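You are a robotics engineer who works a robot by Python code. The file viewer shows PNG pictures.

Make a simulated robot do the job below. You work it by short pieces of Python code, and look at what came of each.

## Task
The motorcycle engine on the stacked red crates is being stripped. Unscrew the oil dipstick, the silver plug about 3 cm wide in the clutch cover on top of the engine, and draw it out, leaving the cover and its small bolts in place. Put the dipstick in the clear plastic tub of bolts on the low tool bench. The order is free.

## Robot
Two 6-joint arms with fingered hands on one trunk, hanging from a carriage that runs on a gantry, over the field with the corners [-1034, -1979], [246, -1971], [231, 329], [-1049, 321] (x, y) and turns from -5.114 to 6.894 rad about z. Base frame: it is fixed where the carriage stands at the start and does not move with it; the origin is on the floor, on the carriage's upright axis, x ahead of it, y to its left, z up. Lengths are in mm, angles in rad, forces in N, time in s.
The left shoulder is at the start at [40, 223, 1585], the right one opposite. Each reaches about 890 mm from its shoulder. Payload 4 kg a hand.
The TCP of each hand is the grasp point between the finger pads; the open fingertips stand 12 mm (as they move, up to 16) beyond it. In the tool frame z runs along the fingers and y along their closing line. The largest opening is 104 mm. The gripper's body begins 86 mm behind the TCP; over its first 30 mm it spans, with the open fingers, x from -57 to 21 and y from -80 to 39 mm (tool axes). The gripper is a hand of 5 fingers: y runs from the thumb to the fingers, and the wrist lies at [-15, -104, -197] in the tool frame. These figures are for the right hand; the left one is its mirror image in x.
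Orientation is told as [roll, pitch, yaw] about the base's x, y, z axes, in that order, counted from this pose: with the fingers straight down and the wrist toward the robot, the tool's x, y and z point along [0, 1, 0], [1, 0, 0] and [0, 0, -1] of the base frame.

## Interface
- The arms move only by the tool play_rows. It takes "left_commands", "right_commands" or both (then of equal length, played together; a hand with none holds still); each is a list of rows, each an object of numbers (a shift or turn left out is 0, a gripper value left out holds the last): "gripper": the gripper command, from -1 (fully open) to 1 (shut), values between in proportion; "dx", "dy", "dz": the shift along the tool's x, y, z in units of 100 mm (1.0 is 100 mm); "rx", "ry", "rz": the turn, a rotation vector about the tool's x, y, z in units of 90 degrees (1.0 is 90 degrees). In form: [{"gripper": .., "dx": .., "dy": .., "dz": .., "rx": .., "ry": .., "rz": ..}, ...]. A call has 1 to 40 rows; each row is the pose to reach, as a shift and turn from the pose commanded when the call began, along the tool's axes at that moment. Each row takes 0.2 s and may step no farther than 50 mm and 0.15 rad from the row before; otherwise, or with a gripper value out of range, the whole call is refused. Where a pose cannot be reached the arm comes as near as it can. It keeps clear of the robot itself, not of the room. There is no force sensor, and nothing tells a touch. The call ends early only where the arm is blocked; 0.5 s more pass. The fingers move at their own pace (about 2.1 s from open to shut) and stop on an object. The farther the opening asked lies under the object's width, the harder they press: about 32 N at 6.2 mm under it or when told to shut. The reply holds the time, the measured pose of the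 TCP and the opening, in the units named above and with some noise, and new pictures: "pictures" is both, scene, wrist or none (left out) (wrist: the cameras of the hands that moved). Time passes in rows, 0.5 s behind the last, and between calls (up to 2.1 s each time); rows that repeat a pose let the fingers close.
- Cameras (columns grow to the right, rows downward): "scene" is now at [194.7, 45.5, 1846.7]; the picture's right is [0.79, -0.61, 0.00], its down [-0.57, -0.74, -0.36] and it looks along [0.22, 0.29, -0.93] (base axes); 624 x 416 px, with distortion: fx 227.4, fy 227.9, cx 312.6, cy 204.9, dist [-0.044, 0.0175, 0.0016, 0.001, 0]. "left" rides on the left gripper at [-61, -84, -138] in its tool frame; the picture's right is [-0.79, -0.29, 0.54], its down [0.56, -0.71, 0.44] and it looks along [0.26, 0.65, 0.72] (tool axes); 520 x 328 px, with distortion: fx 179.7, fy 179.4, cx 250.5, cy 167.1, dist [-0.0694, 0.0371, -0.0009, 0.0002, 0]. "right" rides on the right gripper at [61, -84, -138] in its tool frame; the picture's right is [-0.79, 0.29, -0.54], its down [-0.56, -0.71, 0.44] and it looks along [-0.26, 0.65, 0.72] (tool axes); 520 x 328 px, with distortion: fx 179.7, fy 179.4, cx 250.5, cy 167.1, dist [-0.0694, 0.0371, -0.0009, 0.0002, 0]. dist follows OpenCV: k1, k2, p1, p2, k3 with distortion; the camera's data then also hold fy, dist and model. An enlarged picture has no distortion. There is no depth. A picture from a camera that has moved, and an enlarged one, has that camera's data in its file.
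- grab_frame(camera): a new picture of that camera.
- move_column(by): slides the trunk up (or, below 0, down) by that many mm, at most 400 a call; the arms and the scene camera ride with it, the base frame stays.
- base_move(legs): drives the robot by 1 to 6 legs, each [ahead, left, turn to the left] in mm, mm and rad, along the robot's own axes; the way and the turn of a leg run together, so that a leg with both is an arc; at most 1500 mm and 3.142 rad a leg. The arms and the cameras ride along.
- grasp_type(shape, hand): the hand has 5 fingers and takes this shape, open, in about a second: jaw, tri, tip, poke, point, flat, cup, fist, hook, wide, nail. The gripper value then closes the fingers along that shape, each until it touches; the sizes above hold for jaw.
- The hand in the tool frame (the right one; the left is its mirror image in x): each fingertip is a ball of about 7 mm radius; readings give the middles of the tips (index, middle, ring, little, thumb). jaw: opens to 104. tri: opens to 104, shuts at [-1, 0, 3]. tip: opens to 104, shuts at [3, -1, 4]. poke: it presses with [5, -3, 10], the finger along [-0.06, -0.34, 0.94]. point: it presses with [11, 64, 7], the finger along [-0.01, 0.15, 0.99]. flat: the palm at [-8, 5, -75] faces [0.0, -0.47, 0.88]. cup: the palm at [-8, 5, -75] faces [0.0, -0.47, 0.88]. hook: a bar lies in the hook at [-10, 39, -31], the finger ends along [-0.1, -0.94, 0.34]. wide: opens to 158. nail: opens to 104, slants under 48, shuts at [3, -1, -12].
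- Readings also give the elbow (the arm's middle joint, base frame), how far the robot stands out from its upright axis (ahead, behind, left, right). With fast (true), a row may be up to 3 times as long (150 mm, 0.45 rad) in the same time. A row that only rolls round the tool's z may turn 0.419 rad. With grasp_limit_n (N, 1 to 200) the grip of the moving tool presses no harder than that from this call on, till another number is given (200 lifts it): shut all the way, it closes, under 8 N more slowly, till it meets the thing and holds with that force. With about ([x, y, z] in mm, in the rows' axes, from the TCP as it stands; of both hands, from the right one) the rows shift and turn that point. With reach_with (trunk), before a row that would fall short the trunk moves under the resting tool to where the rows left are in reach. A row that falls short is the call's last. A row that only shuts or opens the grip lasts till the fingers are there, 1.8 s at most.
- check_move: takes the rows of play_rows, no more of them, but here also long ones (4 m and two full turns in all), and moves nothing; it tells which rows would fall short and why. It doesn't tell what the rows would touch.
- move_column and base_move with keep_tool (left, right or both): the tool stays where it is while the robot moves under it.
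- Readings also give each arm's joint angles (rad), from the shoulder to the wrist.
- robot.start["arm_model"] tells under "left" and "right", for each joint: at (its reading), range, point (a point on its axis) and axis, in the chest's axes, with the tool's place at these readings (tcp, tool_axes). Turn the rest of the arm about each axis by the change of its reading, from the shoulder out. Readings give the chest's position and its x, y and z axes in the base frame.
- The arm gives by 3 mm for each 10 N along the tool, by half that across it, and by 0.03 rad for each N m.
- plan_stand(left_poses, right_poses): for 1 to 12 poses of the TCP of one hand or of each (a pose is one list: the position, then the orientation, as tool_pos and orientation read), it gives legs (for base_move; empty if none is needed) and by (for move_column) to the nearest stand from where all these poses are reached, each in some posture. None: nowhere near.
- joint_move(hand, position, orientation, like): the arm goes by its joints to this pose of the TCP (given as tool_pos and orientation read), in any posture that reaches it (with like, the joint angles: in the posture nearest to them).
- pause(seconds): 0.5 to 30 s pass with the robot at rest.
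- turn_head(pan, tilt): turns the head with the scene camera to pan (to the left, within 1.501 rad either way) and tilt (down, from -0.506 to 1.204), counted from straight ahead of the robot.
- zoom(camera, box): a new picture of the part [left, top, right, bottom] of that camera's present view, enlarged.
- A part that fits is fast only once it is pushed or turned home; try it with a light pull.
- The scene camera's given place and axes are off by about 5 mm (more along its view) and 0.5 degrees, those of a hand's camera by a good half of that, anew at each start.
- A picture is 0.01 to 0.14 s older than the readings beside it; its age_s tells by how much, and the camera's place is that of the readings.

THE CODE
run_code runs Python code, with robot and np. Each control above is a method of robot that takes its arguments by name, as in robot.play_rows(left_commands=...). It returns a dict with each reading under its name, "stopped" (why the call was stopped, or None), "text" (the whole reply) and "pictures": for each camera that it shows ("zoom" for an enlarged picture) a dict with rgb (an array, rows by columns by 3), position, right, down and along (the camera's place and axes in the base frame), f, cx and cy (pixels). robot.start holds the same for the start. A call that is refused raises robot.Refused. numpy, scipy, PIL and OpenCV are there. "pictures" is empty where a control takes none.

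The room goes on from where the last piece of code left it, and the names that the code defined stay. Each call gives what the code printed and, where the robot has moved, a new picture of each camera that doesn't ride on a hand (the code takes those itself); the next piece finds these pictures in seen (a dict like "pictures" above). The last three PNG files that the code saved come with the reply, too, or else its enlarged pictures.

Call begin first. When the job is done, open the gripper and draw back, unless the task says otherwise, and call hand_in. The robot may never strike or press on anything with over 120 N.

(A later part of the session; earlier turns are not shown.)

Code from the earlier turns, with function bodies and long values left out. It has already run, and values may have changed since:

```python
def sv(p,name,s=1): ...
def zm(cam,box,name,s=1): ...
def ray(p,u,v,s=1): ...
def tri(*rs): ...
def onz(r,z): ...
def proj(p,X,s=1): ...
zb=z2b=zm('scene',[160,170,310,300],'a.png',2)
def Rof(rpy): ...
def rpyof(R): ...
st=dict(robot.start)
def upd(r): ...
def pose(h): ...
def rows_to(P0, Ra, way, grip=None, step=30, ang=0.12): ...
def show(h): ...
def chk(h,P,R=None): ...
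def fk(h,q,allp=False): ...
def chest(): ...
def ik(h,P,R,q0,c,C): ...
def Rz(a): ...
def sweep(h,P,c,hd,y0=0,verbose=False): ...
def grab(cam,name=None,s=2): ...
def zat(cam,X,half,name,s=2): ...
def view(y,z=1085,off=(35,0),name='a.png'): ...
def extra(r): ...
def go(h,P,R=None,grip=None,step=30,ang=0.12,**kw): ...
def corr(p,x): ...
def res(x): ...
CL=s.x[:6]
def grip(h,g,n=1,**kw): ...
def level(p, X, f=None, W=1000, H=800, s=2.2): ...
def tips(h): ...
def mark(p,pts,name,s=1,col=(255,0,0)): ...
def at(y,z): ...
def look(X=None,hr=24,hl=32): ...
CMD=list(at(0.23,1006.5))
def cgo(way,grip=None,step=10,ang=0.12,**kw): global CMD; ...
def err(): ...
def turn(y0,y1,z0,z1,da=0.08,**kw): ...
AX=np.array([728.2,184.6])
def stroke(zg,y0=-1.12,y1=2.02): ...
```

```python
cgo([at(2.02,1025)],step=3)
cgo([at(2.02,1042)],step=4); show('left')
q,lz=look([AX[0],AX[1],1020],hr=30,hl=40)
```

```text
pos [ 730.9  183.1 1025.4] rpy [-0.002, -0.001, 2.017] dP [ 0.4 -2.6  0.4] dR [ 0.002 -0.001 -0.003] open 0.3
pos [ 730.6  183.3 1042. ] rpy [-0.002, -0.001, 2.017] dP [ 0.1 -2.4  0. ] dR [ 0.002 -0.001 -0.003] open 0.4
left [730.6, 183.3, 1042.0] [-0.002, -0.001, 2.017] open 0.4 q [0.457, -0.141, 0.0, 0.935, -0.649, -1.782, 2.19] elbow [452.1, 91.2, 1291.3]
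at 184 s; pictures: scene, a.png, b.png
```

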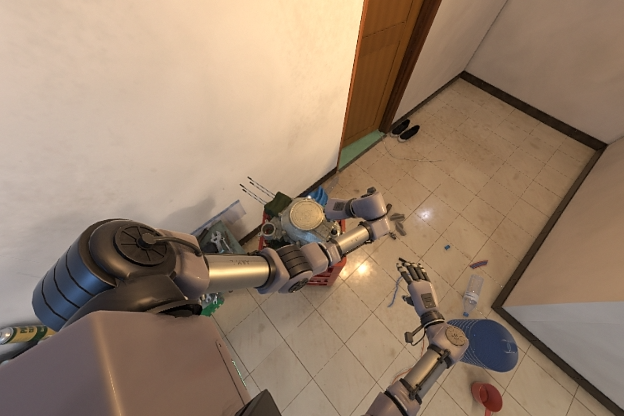

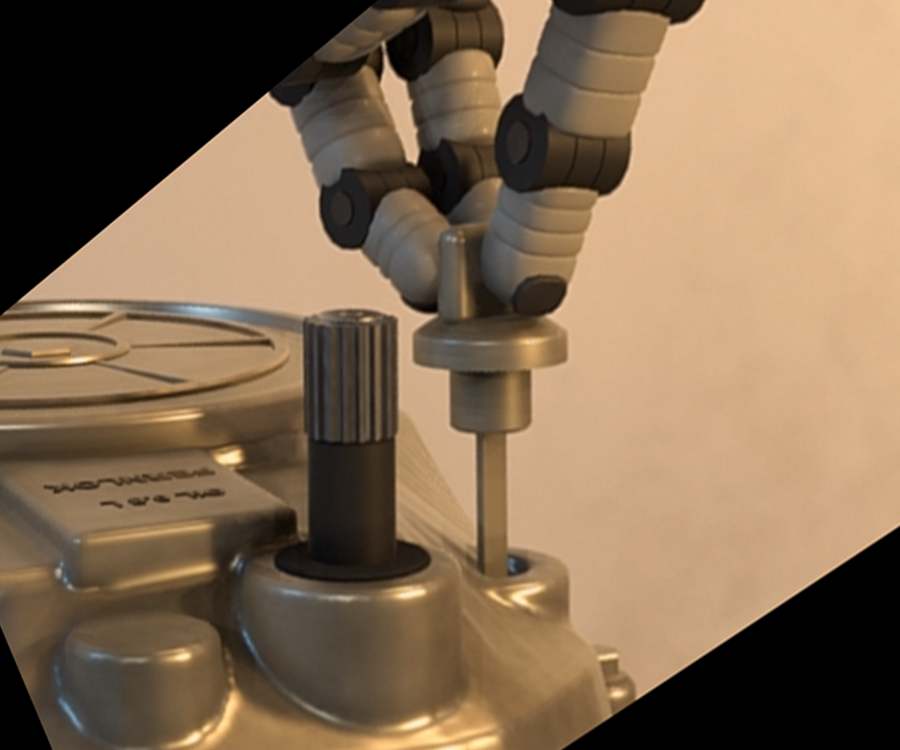

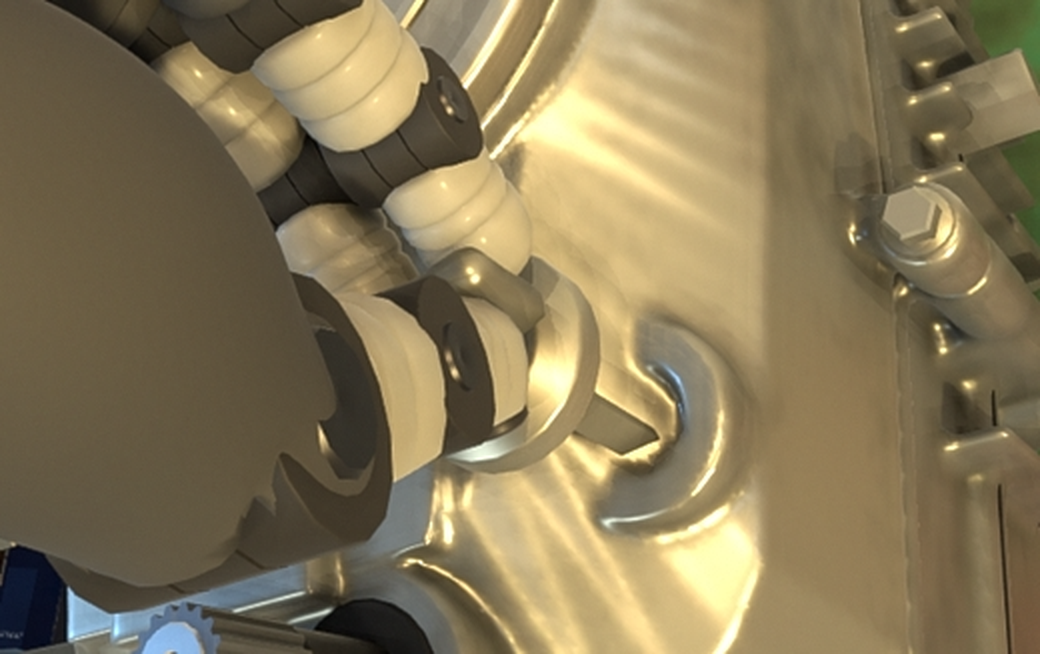

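```python
CMD[0]=CMD[0]+np.array([0,-1.5,0])
turn(2.02,1.4,1042,1085,da=0.06); show('left')
q,lz=look([AX[0],AX[1],1035],hr=36,hl=45)
```

```text
pos [ 729.9  184.6 1084.7] rpy [0.0, -0.002, 1.404] dP [-0.8  0.4 -0.3] dR [ 0.002 -0.     0.004] open 0.4
left [729.9, 184.6, 1084.7] [0.0, -0.002, 1.404] open 0.4 q [0.246, -0.182, 0.0, 1.354, -0.826, -1.581, 1.527] elbow [386.0, 84.2, 1265.0]
at 187 s; pictures: scene, a.png, b.png
```

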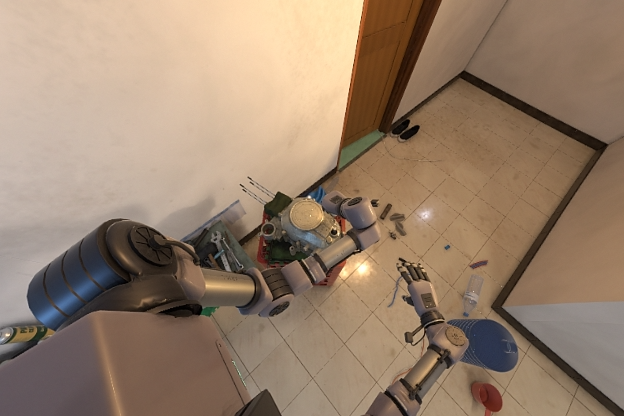

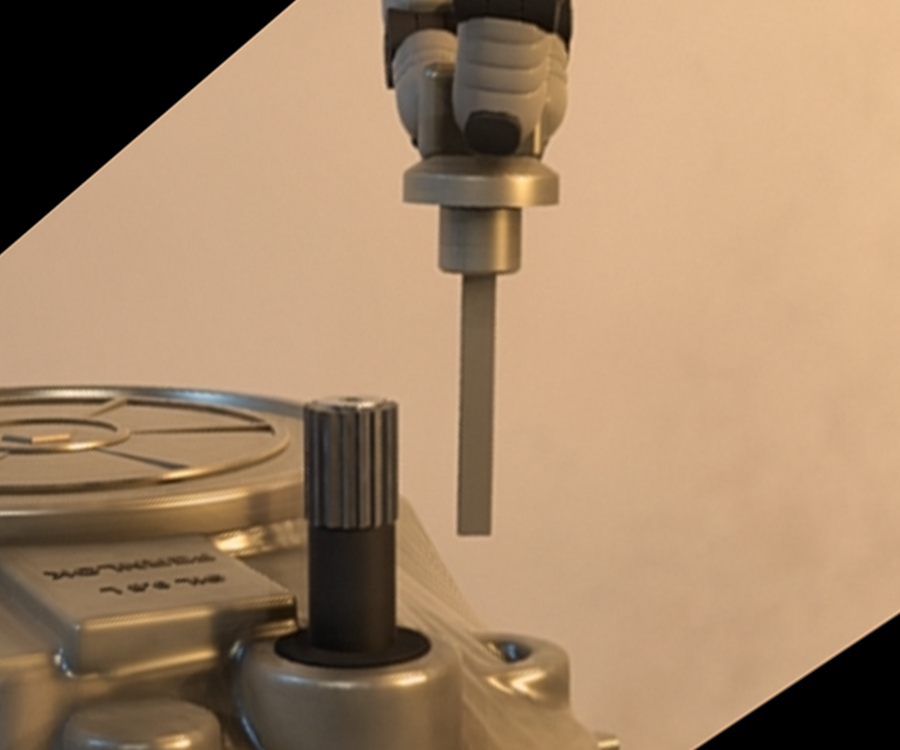

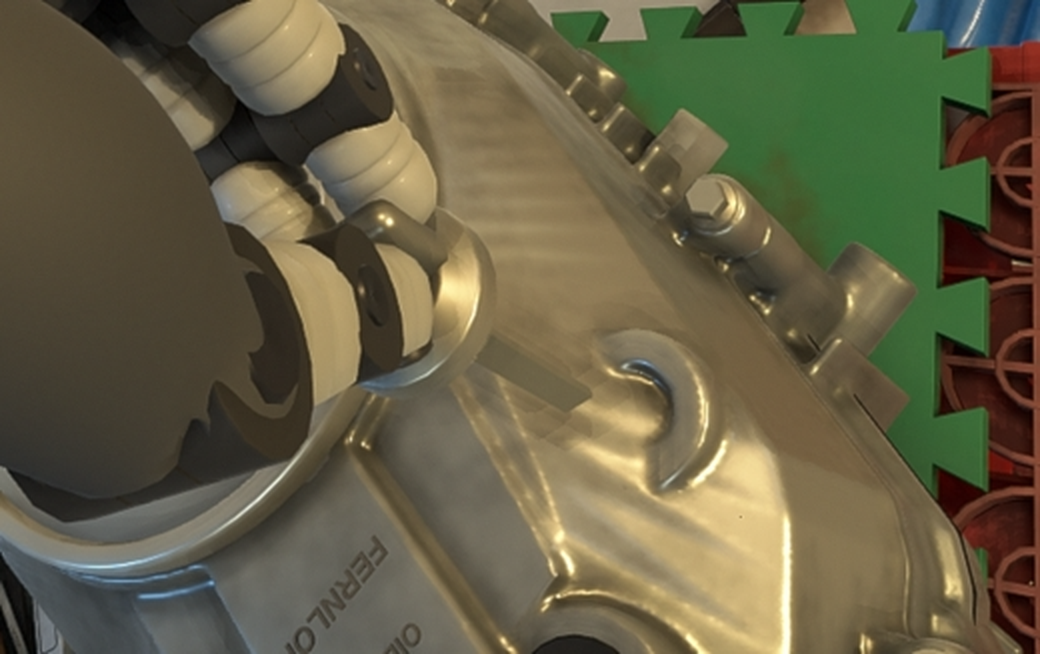

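```python
turn(1.4,0.6,1085,1150,da=0.08); show('left')
c,C=chest()
Ph=c+C@np.array([480,-400,-400.]); 
chk('right',Ph,Rof([0,0,-0.1]))
go('right',Ph,Rof([0,0,-0.1]))
r=upd(robot.turn_head(pan=1.5,tilt=1.2))
lz=grab('left','b.png')
print(st['stands out'])
```

```text
pos [ 729.1  182.8 1148.6] rpy [-0.001, -0.004, 0.598] dP [-0.5  0.3 -1.4] dR [ 0.001 -0.004 -0.002] open 0.4
left [729.1, 182.8, 1148.6] [-0.001, -0.004, 0.598] open 0.4 q [0.094, -0.143, 0.0, 1.826, -0.539, -1.389, 0.628] elbow [335.8, 101.4, 1247.0]
every row is in reach
right fingertips at the last pose, as now bent (base frame): [[717.0, -501.0, 1182.0], [716.0, -522.0, 1182.0], [714.0, -543.0, 1186.0], [708.0, -566.0, 1204.0], [600.0, -500.0, 1184.0]]
right [658.2, -505.4, 1184.9] [0.0, 0.001, -0.103] open 103.5 q [0.007, 0.545, 0.0, 1.984, 0.445, -1.299, 0.22] elbow [247.8, -468.7, 1290.1]
[558.0, 94.0, 358.0, 473.0]
at 194 s; pictures: scene, b.png
```

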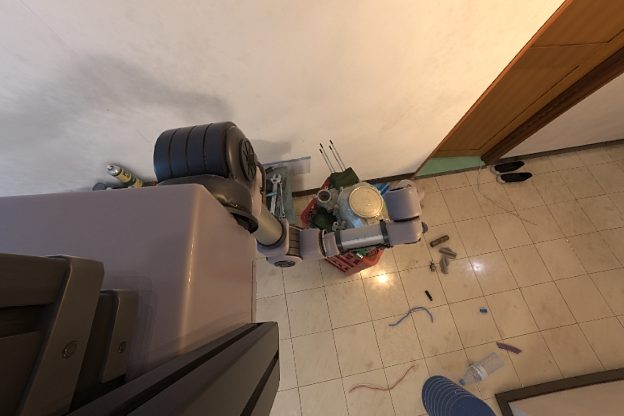

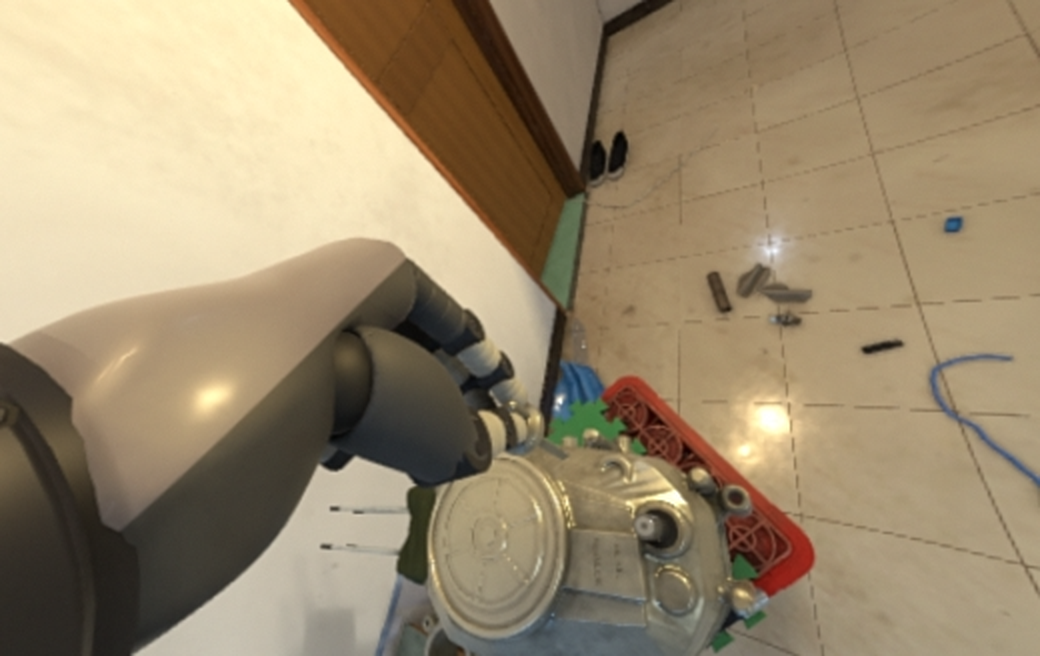

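```python
cgo([at(0.5,1170)],step=10)
r=upd(robot.base_move(legs=[[-590,-150,0],[0,0,0.7]])); extra(r); print(r['stopped'],st['robot x, y, heading']); show('left'); show('right')
r=upd(robot.turn_head(pan=0.7,tilt=1.15))
lz=grab('left','b.png')
```

```text
pos [ 729.7  183.5 1170.5] rpy [0.005, 0.002, 0.504] dP [0.3 1.1 0.5] dR [0.003 0.004 0.004] open 0.3
None [-383.8, -149.8, 0.6]
left [-153.0, 366.2, 1169.7] [0.005, 0.0, 1.205] open 0.3 q [0.106, -0.126, 0.0, 1.892, -0.469, -1.438, 0.51] elbow [-397.2, 57.1, 1247.5]
right [238.8, -208.4, 1184.6] [-0.004, 0.004, 0.601] open 103.5 q [0.01, 0.541, 0.0, 1.983, 0.442, -1.304, 0.213] elbow [-97.8, -439.2, 1287.6]
at 201 s; pictures: scene, b.png
```

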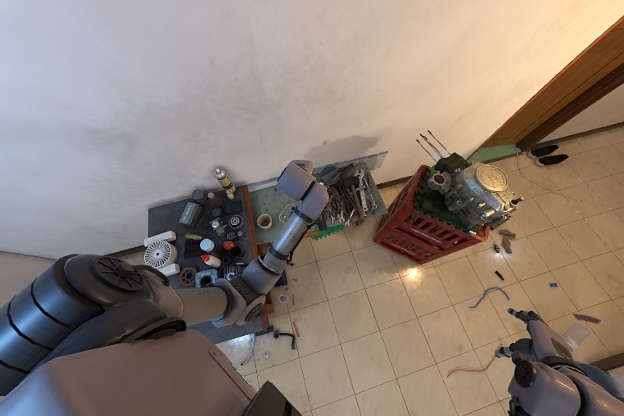

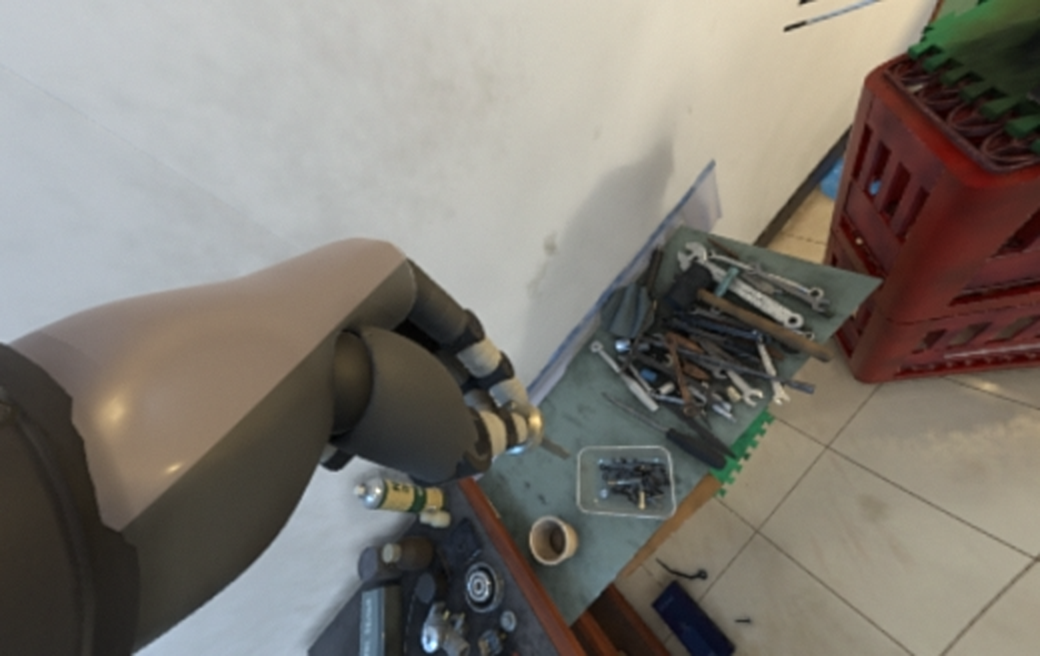

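```python
S1=seen['scene'] if 'scene' in seen else grab('scene')
tA=zm('left',[255,200,365,300],'a.png',2)
tS=zm('scene',[140,150,340,345],'b.png',2)
tL=zm('left',[150,215,330,328],'c.png',2)
print(tA['position'],tS['position'])
```

```text
[-125.7  263.6 1306.9] [-235.7   -1.9 1848.9]
at 201 s; pictures: a.png, b.png, c.png
```

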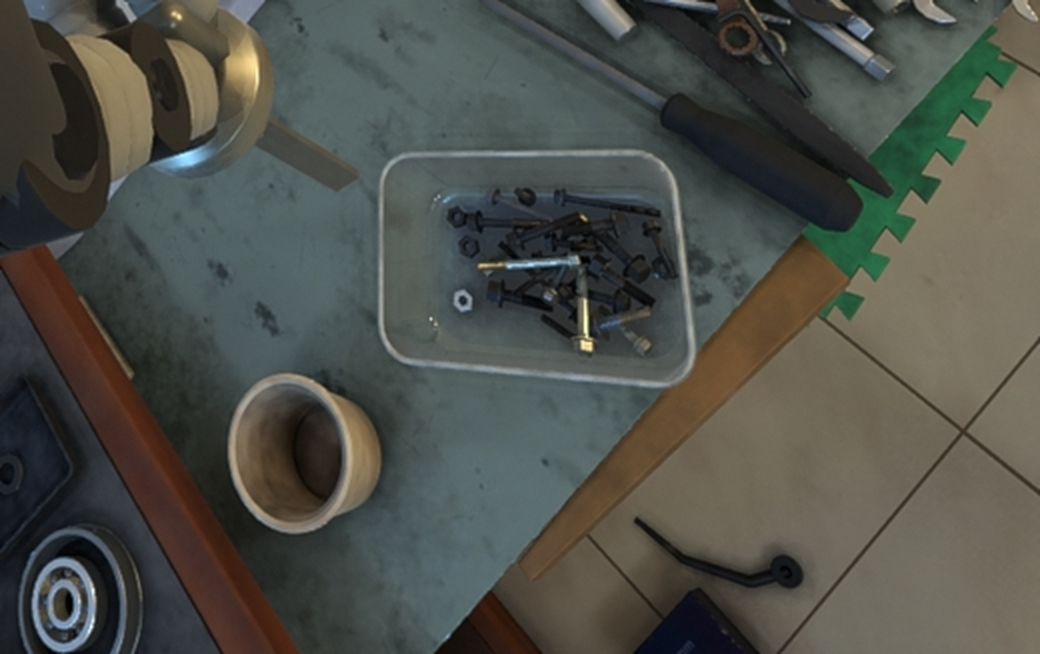

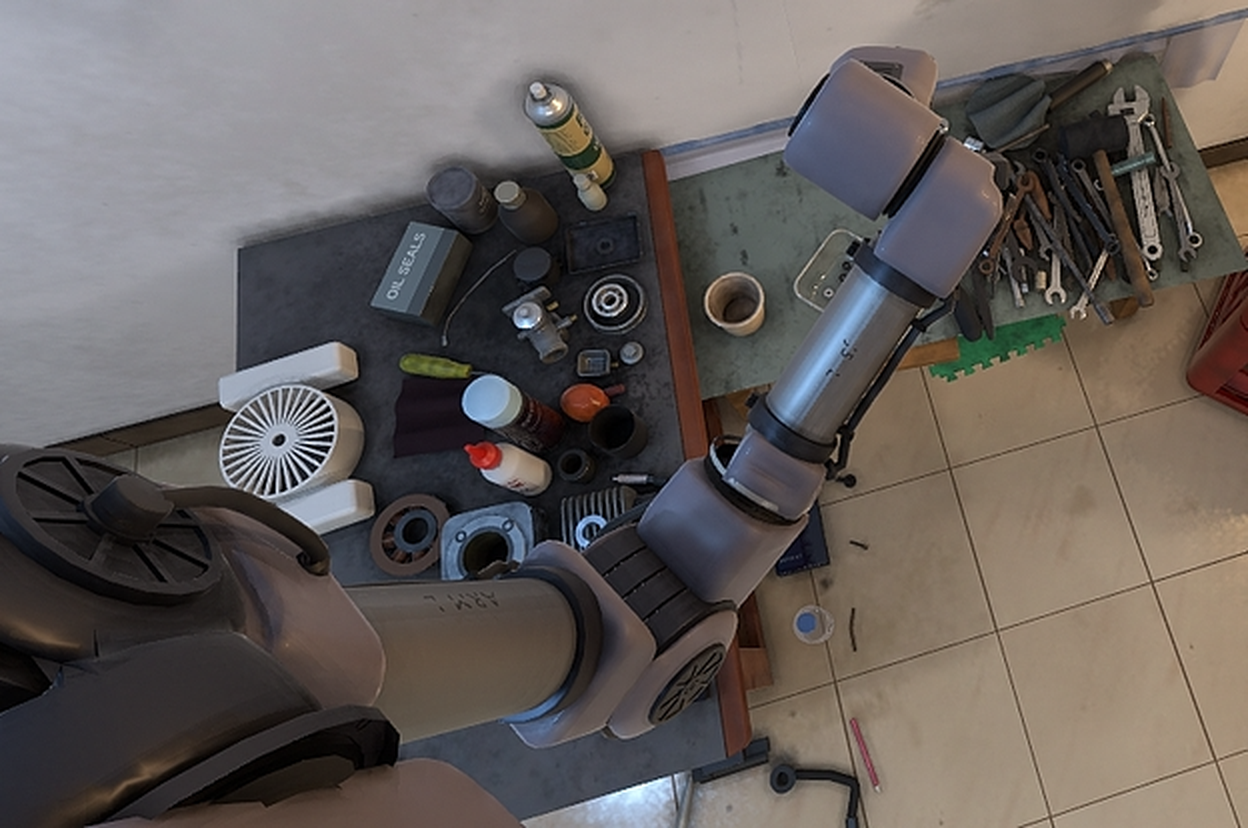

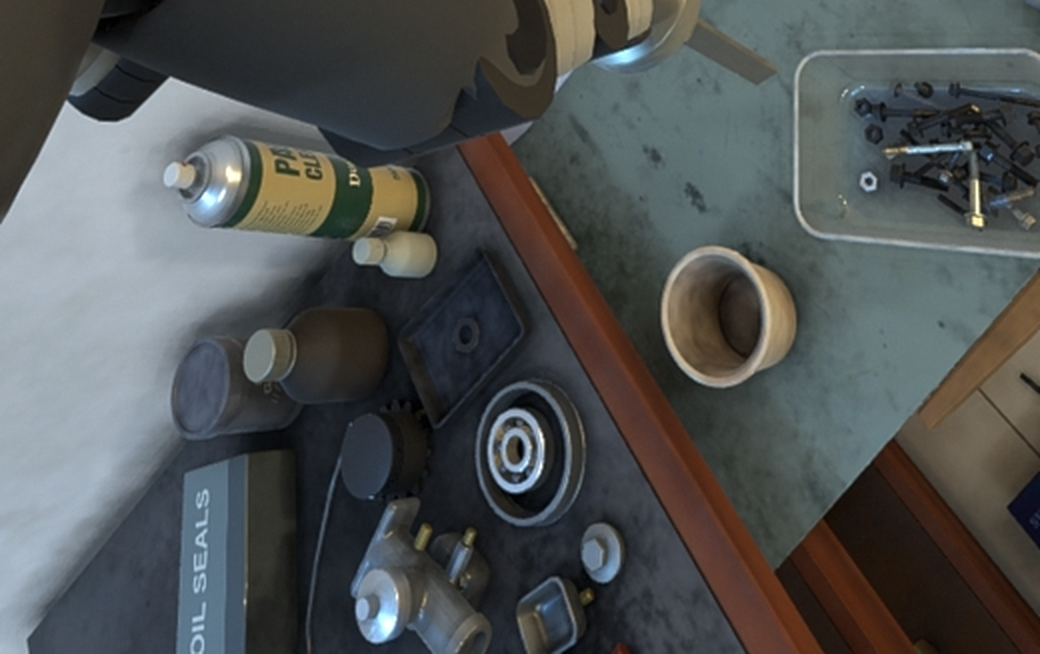

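```python
cA,cL=corr(tA,CL),corr(tL,CL)
print('cup',tri(ray(cA,290,453,2),ray(tS,734,303,2)))
print('bearing',tri(ray(cL,516,451,2),ray(tS,611,299,2)))
print('can top',tri(ray(cL,172,175,2),ray(tS,535,90,2)))
print('desk corner',tri(ray(cL,497,135,2),ray(tS,657,151,2)))
print('nut',tri(ray(cA,463,300,2),ray(tS,828,292,2)))
print('tub c1',tri(ray(cA,390,163,2),ray(tS,838,231,2),ray(zb,360,563,2)))
print('tub c2',tri(ray(cA,390,352,2),ray(tS,796,290,2)))
print('tub c3',tri(ray(cA,667,162,2),ray(zb,543,597,2)))
print('tub c4',tri(ray(cA,686,377,2),ray(zb,508,728,2)))
print('goldhead',tri(ray(cA,585,345,2),ray(zb,457,702,2)))
print('screwdriver',tri(ray(cA,668,108,2),ray(zb,574,555,2)))
for z in (700,750,780): print(z,[onz(ray(tS,*uv,2),z).round() for uv in [(750,745),(657,151),(238,248),(530,820)]])
```

```text
cup (array([-390.9,  515.7,  579.6]), [0.1, 0.1])
bearing (array([-547.1,  545.7,  626.3]), [1.5, 1.5])
can top (array([-547.1,  755.8,  843.4]), [2.2, 2.2])
desk corner (array([-464. ,  783.8,  560.3]), [16.4, 16.4])
nut (array([-257.6,  516.8,  520.7]), [3.0, 3.0])
tub c1 (array([-220.1,  577.8,  598.1]), [4.8, 2.6, 2.5])
tub c2 (array([-300.8,  508.5,  583.9]), [1.5, 1.5])
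tub c3 (array([-104.6,  448. ,  625.2]), [1.6, 1.6])
tub c4 (array([-186.2,  382.6,  597.1]), [0.6, 0.6])
goldhead (array([-212.3,  428.7,  590.3]), [0.5, 0.5])
screwdriver (array([-77.6, 479.7, 574.6]), [1.9, 1.9])
700 [array([-451.,  -35.,  700.]), array([-439.,  716.,  700.]), array([-996.,  717.,  700.]), array([-685.,  -42.,  700.])]
750 [array([-442.,  -33.,  750.]), array([-430.,  685.,  750.]), array([-963.,  686.,  750.]), array([-666.,  -40.,  750.])]
780 [array([-436.,  -33.,  780.]), array([-425.,  666.,  780.]), array([-943.,  667.,  780.]), array([-654.,  -39.,  780.])]
at 201 s; pictures: none, as the robot has not moved
```

```python
x,y,hd=st['robot x, y, heading']
d=Rz(-hd)@np.array([-210-x,-80-y,0])
r=upd(robot.base_move(legs=[[float(d[0]),float(d[1]),0],[0,0,0.2]])); extra(r); print(r['stopped'],st['robot x, y, heading']); show('left'); show('right')
c,C=chest()
go('right',c+C@np.array([380,-470,-370.]),Rof([0,0,0.6]))
CMD=list(pose('left'))
T=np.array([-200,480,580.])
chk('left',[-180,470,1100],[0,0,0.8])
cgo([([-120,470,1120],Rof([0,0,1.0]))],step=20); show('left')
upd(robot.pause(seconds=.5))
tB=zat('left',T,40,'a.png')
grab('left','b.png')
```

```text
None [-213.3, -80.3, 0.8]
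left [-84.5, 472.5, 1170.2] [0.007, 0.0, 1.406] open 0.3 q [0.108, -0.126, 0.0, 1.892, -0.469, -1.438, 0.51] elbow [-265.7, 117.8, 1246.8]
right [411.4, -12.0, 1185.1] [-0.006, 0.003, 0.801] open 103.5 q [0.01, 0.541, 0.0, 1.983, 0.442, -1.304, 0.213] elbow [127.5, -308.0, 1288.8]
!! right hand out of reach, approached as far as the arm can: row 4 (row 4: the arm can't take that pose from this posture; short by 9.0 mm and 0.017 rad)
right [397.2, -102.6, 1206.1] [0.0, 0.002, 0.651] open 103.5 q [-0.595, 1.307, 0.0, 2.159, 0.415, -0.815, 1.089] elbow [198.6, -454.5, 1491.7]
every row is in reach
left fingertips at the last pose, as now bent (base frame): [[-170.0, 470.0, 1095.0], [-183.0, 481.0, 1096.0], [-203.0, 485.0, 1165.0], [-215.0, 494.0, 1170.0], [-185.0, 464.0, 1097.0]]
pos [-120.2  468.2 1118.4] rpy [-0.004, -0.006, 0.995] dP [-0.2 -1.8 -1.6] dR [ 0.003 -0.007 -0.005] open 0.4
left [-120.2, 468.2, 1118.4] [-0.004, -0.006, 0.995] open 0.4 q [-0.066, 0.112, 0.0, 1.953, -0.031, -1.253, 0.239] elbow [-362.8, 134.2, 1238.7]
at 207 s; pictures: scene, a.png, b.png
```

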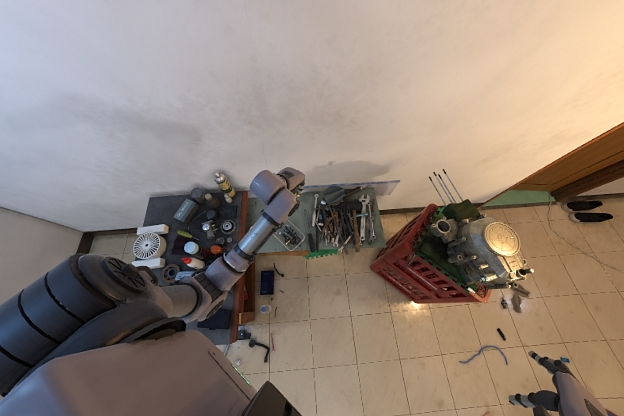

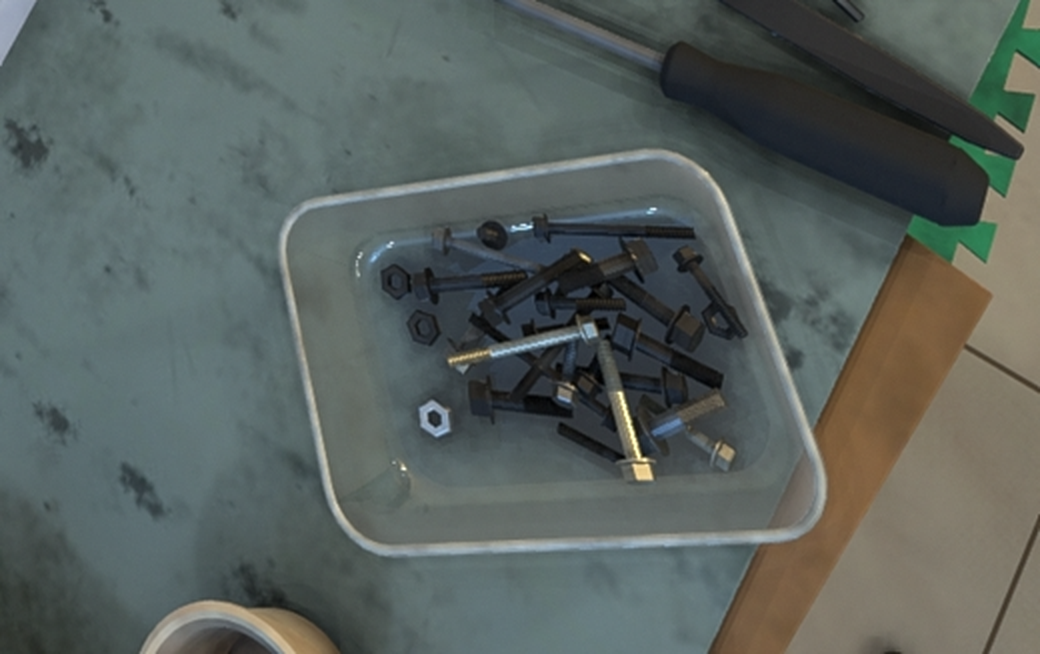

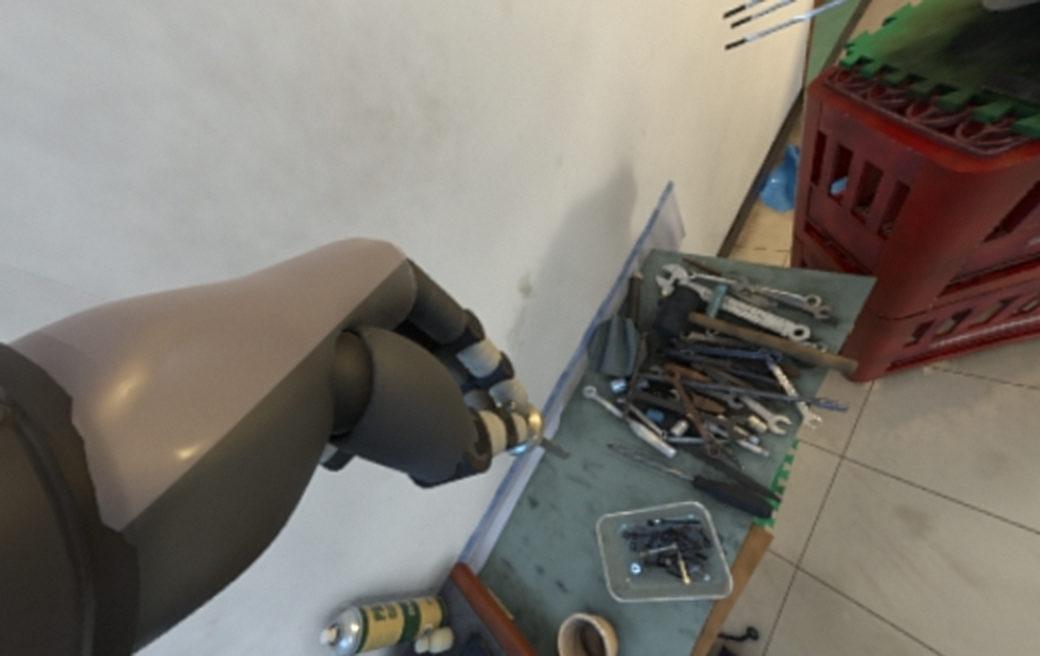

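```python
r=upd(robot.move_column(by=-250)); extra(r); print(r['stopped']); show('left'); show('right')
CMD=list(pose('left'))
upd(robot.pause(seconds=.5))
tC=zat('left',T,55,'a.png')
cgo([([-260,540,850],Rof([0,0,1.0]))],step=20); show('left')
upd(robot.pause(seconds=.5))
tD=zat('left',T,55,'b.png')
grab('right','c.png')
```

```text
None
left [-119.9, 468.8, 869.9] [-0.003, -0.004, 0.997] open 0.4 q [-0.065, 0.112, 0.0, 1.953, -0.031, -1.253, 0.241] elbow [-365.0, 136.0, 989.1]
right [399.6, -102.0, 957.9] [-0.002, 0.002, 0.651] open 103.5 q [-0.595, 1.311, 0.0, 2.157, 0.419, -0.813, 1.091] elbow [199.8, -460.3, 1241.0]
pos [-259.8  539.9  850.1] rpy [0.002, 0.003, 0.999] dP [ 0.2 -0.1  0.1] dR [-0.001  0.003 -0.001] open 0.4
left [-259.8, 539.9, 850.1] [0.002, 0.003, 0.999] open 0.4 q [-0.316, 0.709, 0.0, 1.88, 0.368, -0.911, 0.515] elbow [-540.6, 224.2, 1075.8]
at 214 s; pictures: scene, a.png, b.png, c.png
```

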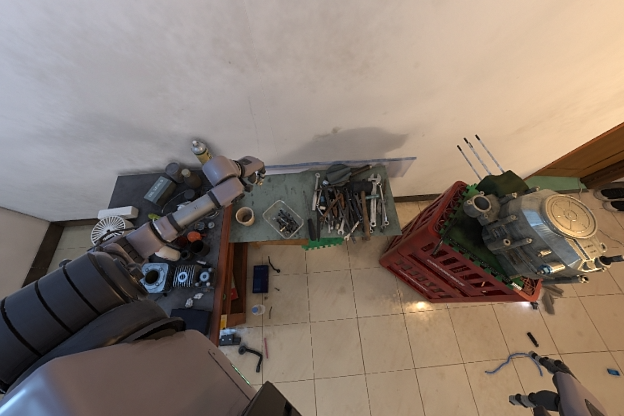

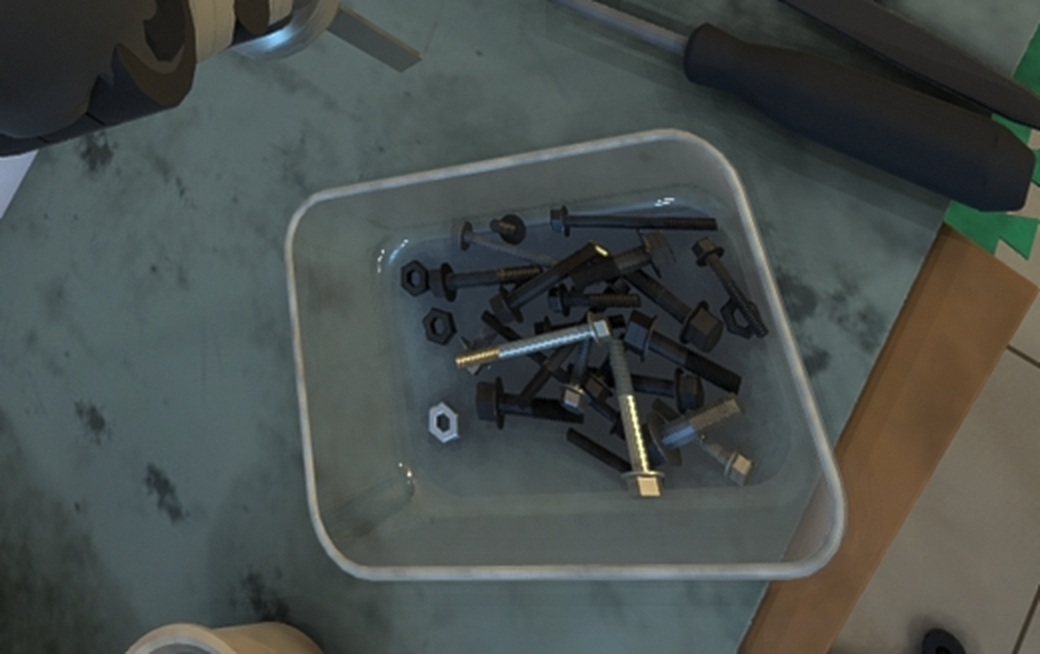

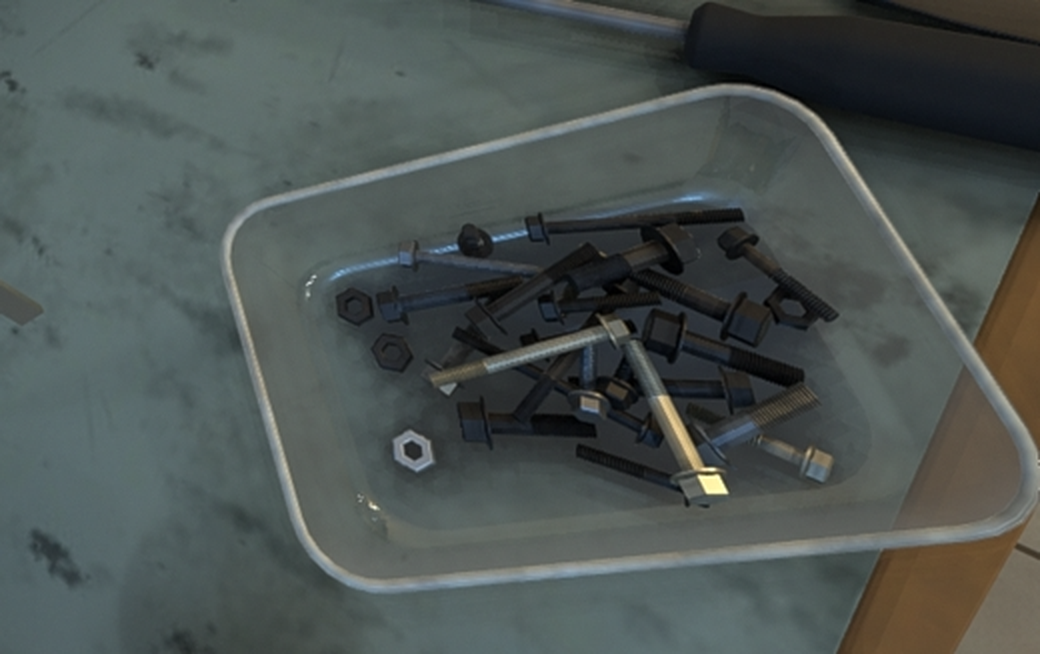

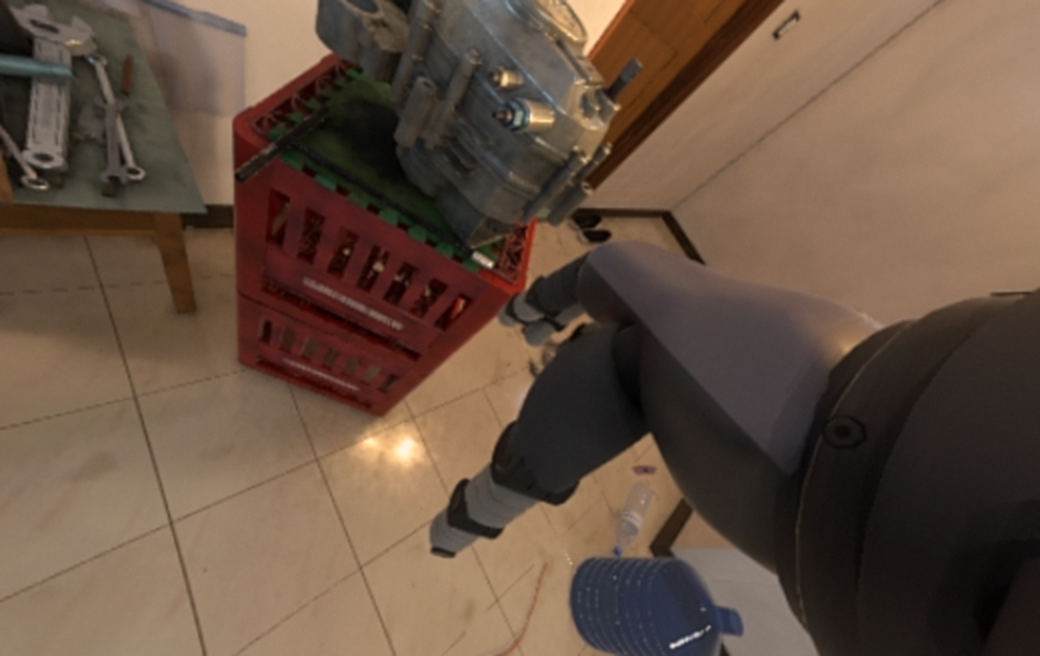

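```python
cB,cC,cD=[corr(t,CL) for t in (tB,tC,tD)]
def t3(n,b,c_,d,a=None):
    rs=[ray(cB,*b,2),ray(cC,*c_,2),ray(cD,*d,2)]+([ray(cA,*a,2)] if a else [])
    x=tri(*rs);print(n,x);return x[0]
t3('nut',(435,418),(443,423),(413,451),(463,300))
t3('nut2',(424,327),(438,325),(391,352),(469,246))
t3('nut3',(396,282),(415,277),(354,306),(457,217))
t3('goldhead',(638,470),(647,484),(708,485),(585,345))
t3('bluehead',(588,329),(598,327),(617,329))
t3('goldtip',(449,361),(458,360),(431,380))
t3('smallhead',(722,455),(739,466),(818,464),(642,345))
t3('spot',(140,490),(162,493),(55,558),(266,316))
t3('c1',(292,215),(300,205),(237,220))
t3('c2',(355,538),(335,560),(335,573))
t3('c3',(690,160),(703,140),(780,95))
t3('c4',(815,525),(830,555),(1020,515))
# rim height by matching outlines
rimC=[(400,177),(500,158),(600,139),(670,132),(725,160),(760,260),(800,375),(838,490),(830,555),(780,573),(600,573),(400,574),(335,560),(310,490),(298,360),(290,250),(305,200)]
for z in (580,590,600,610):
    print(z,[tuple(proj(cD,onz(ray(cC,*uv,2),z),2).round()) for uv in [rimC[1],rimC[6],rimC[10],rimC[14]]])
```

```text
nut (array([-248.8,  501.6,  556.6]), [1.7, 1.9, 0.9, 1.5])
nut2 (array([-222.5,  520.5,  553.9]), [1.5, 1.5, 0.9, 1.3])
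nut3 (array([-214.3,  537.6,  553.9]), [1.6, 1.7, 1.1, 1.6])
goldhead (array([-213.7,  432.4,  569.8]), [2.2, 2.2, 0.8, 1.4])
bluehead (array([-182.2,  466. ,  565.5]), [2.1, 1.0, 1.0])
goldtip (array([-225.1,  504.5,  563.3]), [1.9, 1.3, 0.8])
smallhead (array([-192.4,  413.2,  558.4]), [1.9, 2.2, 0.7, 1.4])
spot (array([-357.3,  594.1,  547.5]), [1.5, 2.0, 2.1, 2.4])
c1 (array([-210.3,  572.1,  603.5]), [1.9, 0.5, 1.4])
c2 (array([-292.4,  498.1,  605.1]), [2.1, 2.0, 0.8])
c3 (array([-105.1,  453.3,  605.1]), [2.9, 0.7, 2.3])
c4 (array([-188.1,  381.3,  599.4]), [1.5, 1.3, 0.1])
580 [(np.float64(472.0), np.float64(158.0)), (np.float64(921.0), np.float64(343.0)), (np.float64(677.0), np.float64(580.0)), (np.float64(236.0), np.float64(393.0))]
590 [(np.float64(482.0), np.float64(152.0)), (np.float64(935.0), np.float64(335.0)), (np.float64(689.0), np.float64(573.0)), (np.float64(244.0), np.float64(387.0))]
600 [(np.float64(492.0), np.float64(145.0)), (np.float64(949.0), np.float64(327.0)), (np.float64(703.0), np.float64(566.0)), (np.float64(253.0), np.float64(381.0))]
610 [(np.float64(502.0), np.float64(137.0)), (np.float64(965.0), np.float64(319.0)), (np.float64(717.0), np.float64(558.0)), (np.float64(262.0), np.float64(374.0))]
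at 214 s; pictures: none, as the robot has not moved
```

```python
Rp=Rof([1.03,0,0.72]); tip=np.array([-229,510,566.]); Pp=tip-Rp@np.array([2.5,0,77]); print(Pp)
c,C=chest(); print(c)
for dz in (0,-50,-100,-150,-200):
  for up in (0,120):
    cc=c+[0,0,dz]
    q,e,m=ik('left',Pp+[0,0,up],Rp,[-.1,.2,0,1.6,-.5,-.8,0],cc,C)
    print(dz,up,q.round(2),round(e,3),round(m,2),[(cc+C@p).round() for p in fk('left',q,True)[2][3:6]])
print('cam',Pp+Rp@[-61,-84,-138])
```

```text
[-184.62402528  459.40417415  603.49780359]
[-209.8  -80.8 1333.6]
0 0 [ 0.29  0.04  0.    0.03 -2.25 -0.88  1.67] 0.031 0.0 [array([-262.,  205., 1013.]), array([-262.,  210.,  910.]), array([-160.,  270.,  726.])]
0 120 [-0.15 -0.03  0.    1.11 -1.66 -0.7   0.81] 0.0 0.38 [array([-351.,   80.,  989.]), array([-306.,  125.,  907.]), array([-157.,  269.,  838.])]
-50 0 [ 0.    0.01  0.    0.68 -1.94 -0.74  1.22] 0.0 0.41 [array([-323.,  128.,  940.]), array([-296.,  156.,  844.]), array([-157.,  269.,  718.])]
-50 120 [-0.22 -0.06  0.    1.34 -1.49 -0.71  0.54] 0.0 0.34 [array([-358.,   57.,  942.]), array([-303.,  110.,  872.]), array([-157.,  269.,  838.])]
-100 0 [-0.12 -0.02  0.    1.01 -1.73 -0.7   0.92] 0.0 0.39 [array([-346.,   91.,  888.]), array([-305.,  132.,  802.]), array([-157.,  269.,  718.])]
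-100 120 [-0.25 -0.1   0.    1.55 -1.34 -0.74  0.3 ] 0.0 0.3 [array([-357.,   39.,  895.]), array([-295.,   99.,  838.]), array([-157.,  269.,  838.])]
-150 0 [-0.2  -0.04  0.    1.26 -1.55 -0.7   0.65] 0.0 0.36 [array([-357.,   66.,  840.]), array([-305.,  115.,  766.]), array([-157.,  269.,  718.])]
-150 120 [-0.27 -0.15  0.    1.73 -1.22 -0.78  0.06] 0.0 0.26 [array([-349.,   25.,  847.]), array([-281.,   92.,  806.]), array([-157.,  269.,  838.])]
-200 0 [-0.24 -0.08  0.    1.47 -1.4  -0.72  0.39] 0.0 0.32 [array([-359.,   46.,  793.]), array([-299.,  103.,  732.]), array([-157.,  269.,  718.])]
-200 120 [-0.26 -0.2   0.    1.89 -1.11 -0.84 -0.17] 0.0 0.2 [array([-332.,   15.,  800.]), array([-262.,   87.,  776.]), array([-157.,  269.,  838.])]
cam [-149.0584294   291.46211627  622.24756586]
at 214 s; pictures: none, as the robot has not moved
```

```python
r=chk('left',Pp+[0,0,200],Rp)
if 'short' not in r['text']:
    cgo([(Pp+[0,0,200],Rp)],step=15,ang=.08); show('left')
    r=upd(robot.move_column(by=-80)); extra(r); print(r['stopped']); show('left'); show('right')
    CMD=list(pose('left'))
    cgo([(Pp+[0,0,80],Rp)],step=12); show('left')
    upd(robot.turn_head(pan=0.75,tilt=1.2))
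    grab('left','a.png')
    tE=zat('left',[-199,476,590],65,'b.png')
    sE=zat('scene',[-199,460,600],30,'c.png')
```

```text
every row is in reach
left fingertips at the last pose, as now bent (base frame): [[-180.0, 464.0, 796.0], [-185.0, 469.0, 810.0], [-160.0, 424.0, 860.0], [-164.0, 426.0, 876.0], [-192.0, 456.0, 803.0]]
pos [-183.8  458.9  803.1] rpy [1.03, 0.004, 0.72] dP [ 0.8 -0.5 -0.4] dR [-0.003  0.003 -0.   ] open 0.4
left [-183.8, 458.9, 803.1] [1.03, 0.004, 0.72] open 0.4 q [-0.243, -0.084, 0.0, 1.468, -1.401, -0.726, 0.394] elbow [-359.2, 43.8, 995.7]
None
left [-184.4, 458.5, 725.0] [1.029, 0.001, 0.721] open 0.4 q [-0.243, -0.084, 0.0, 1.468, -1.4, -0.724, 0.394] elbow [-358.7, 47.1, 915.3]
right [398.9, -102.8, 877.8] [0.0, 0.002, 0.649] open 103.5 q [-0.592, 1.306, 0.0, 2.157, 0.421, -0.817, 1.086] elbow [200.8, -456.4, 1163.7]
pos [-186.1  460.4  681.3] rpy [1.029, 0.001, 0.721] dP [-1.5  1.  -2.2] dR [-0.001  0.     0.001] open 0.4
left [-186.1, 460.4, 681.3] [1.029, 0.001, 0.721] open 0.4 q [-0.204, -0.049, 0.0, 1.292, -1.522, -0.705, 0.604] elbow [-355.1, 62.1, 912.5]
at 220 s; pictures: scene, a.png, b.png, c.png
```

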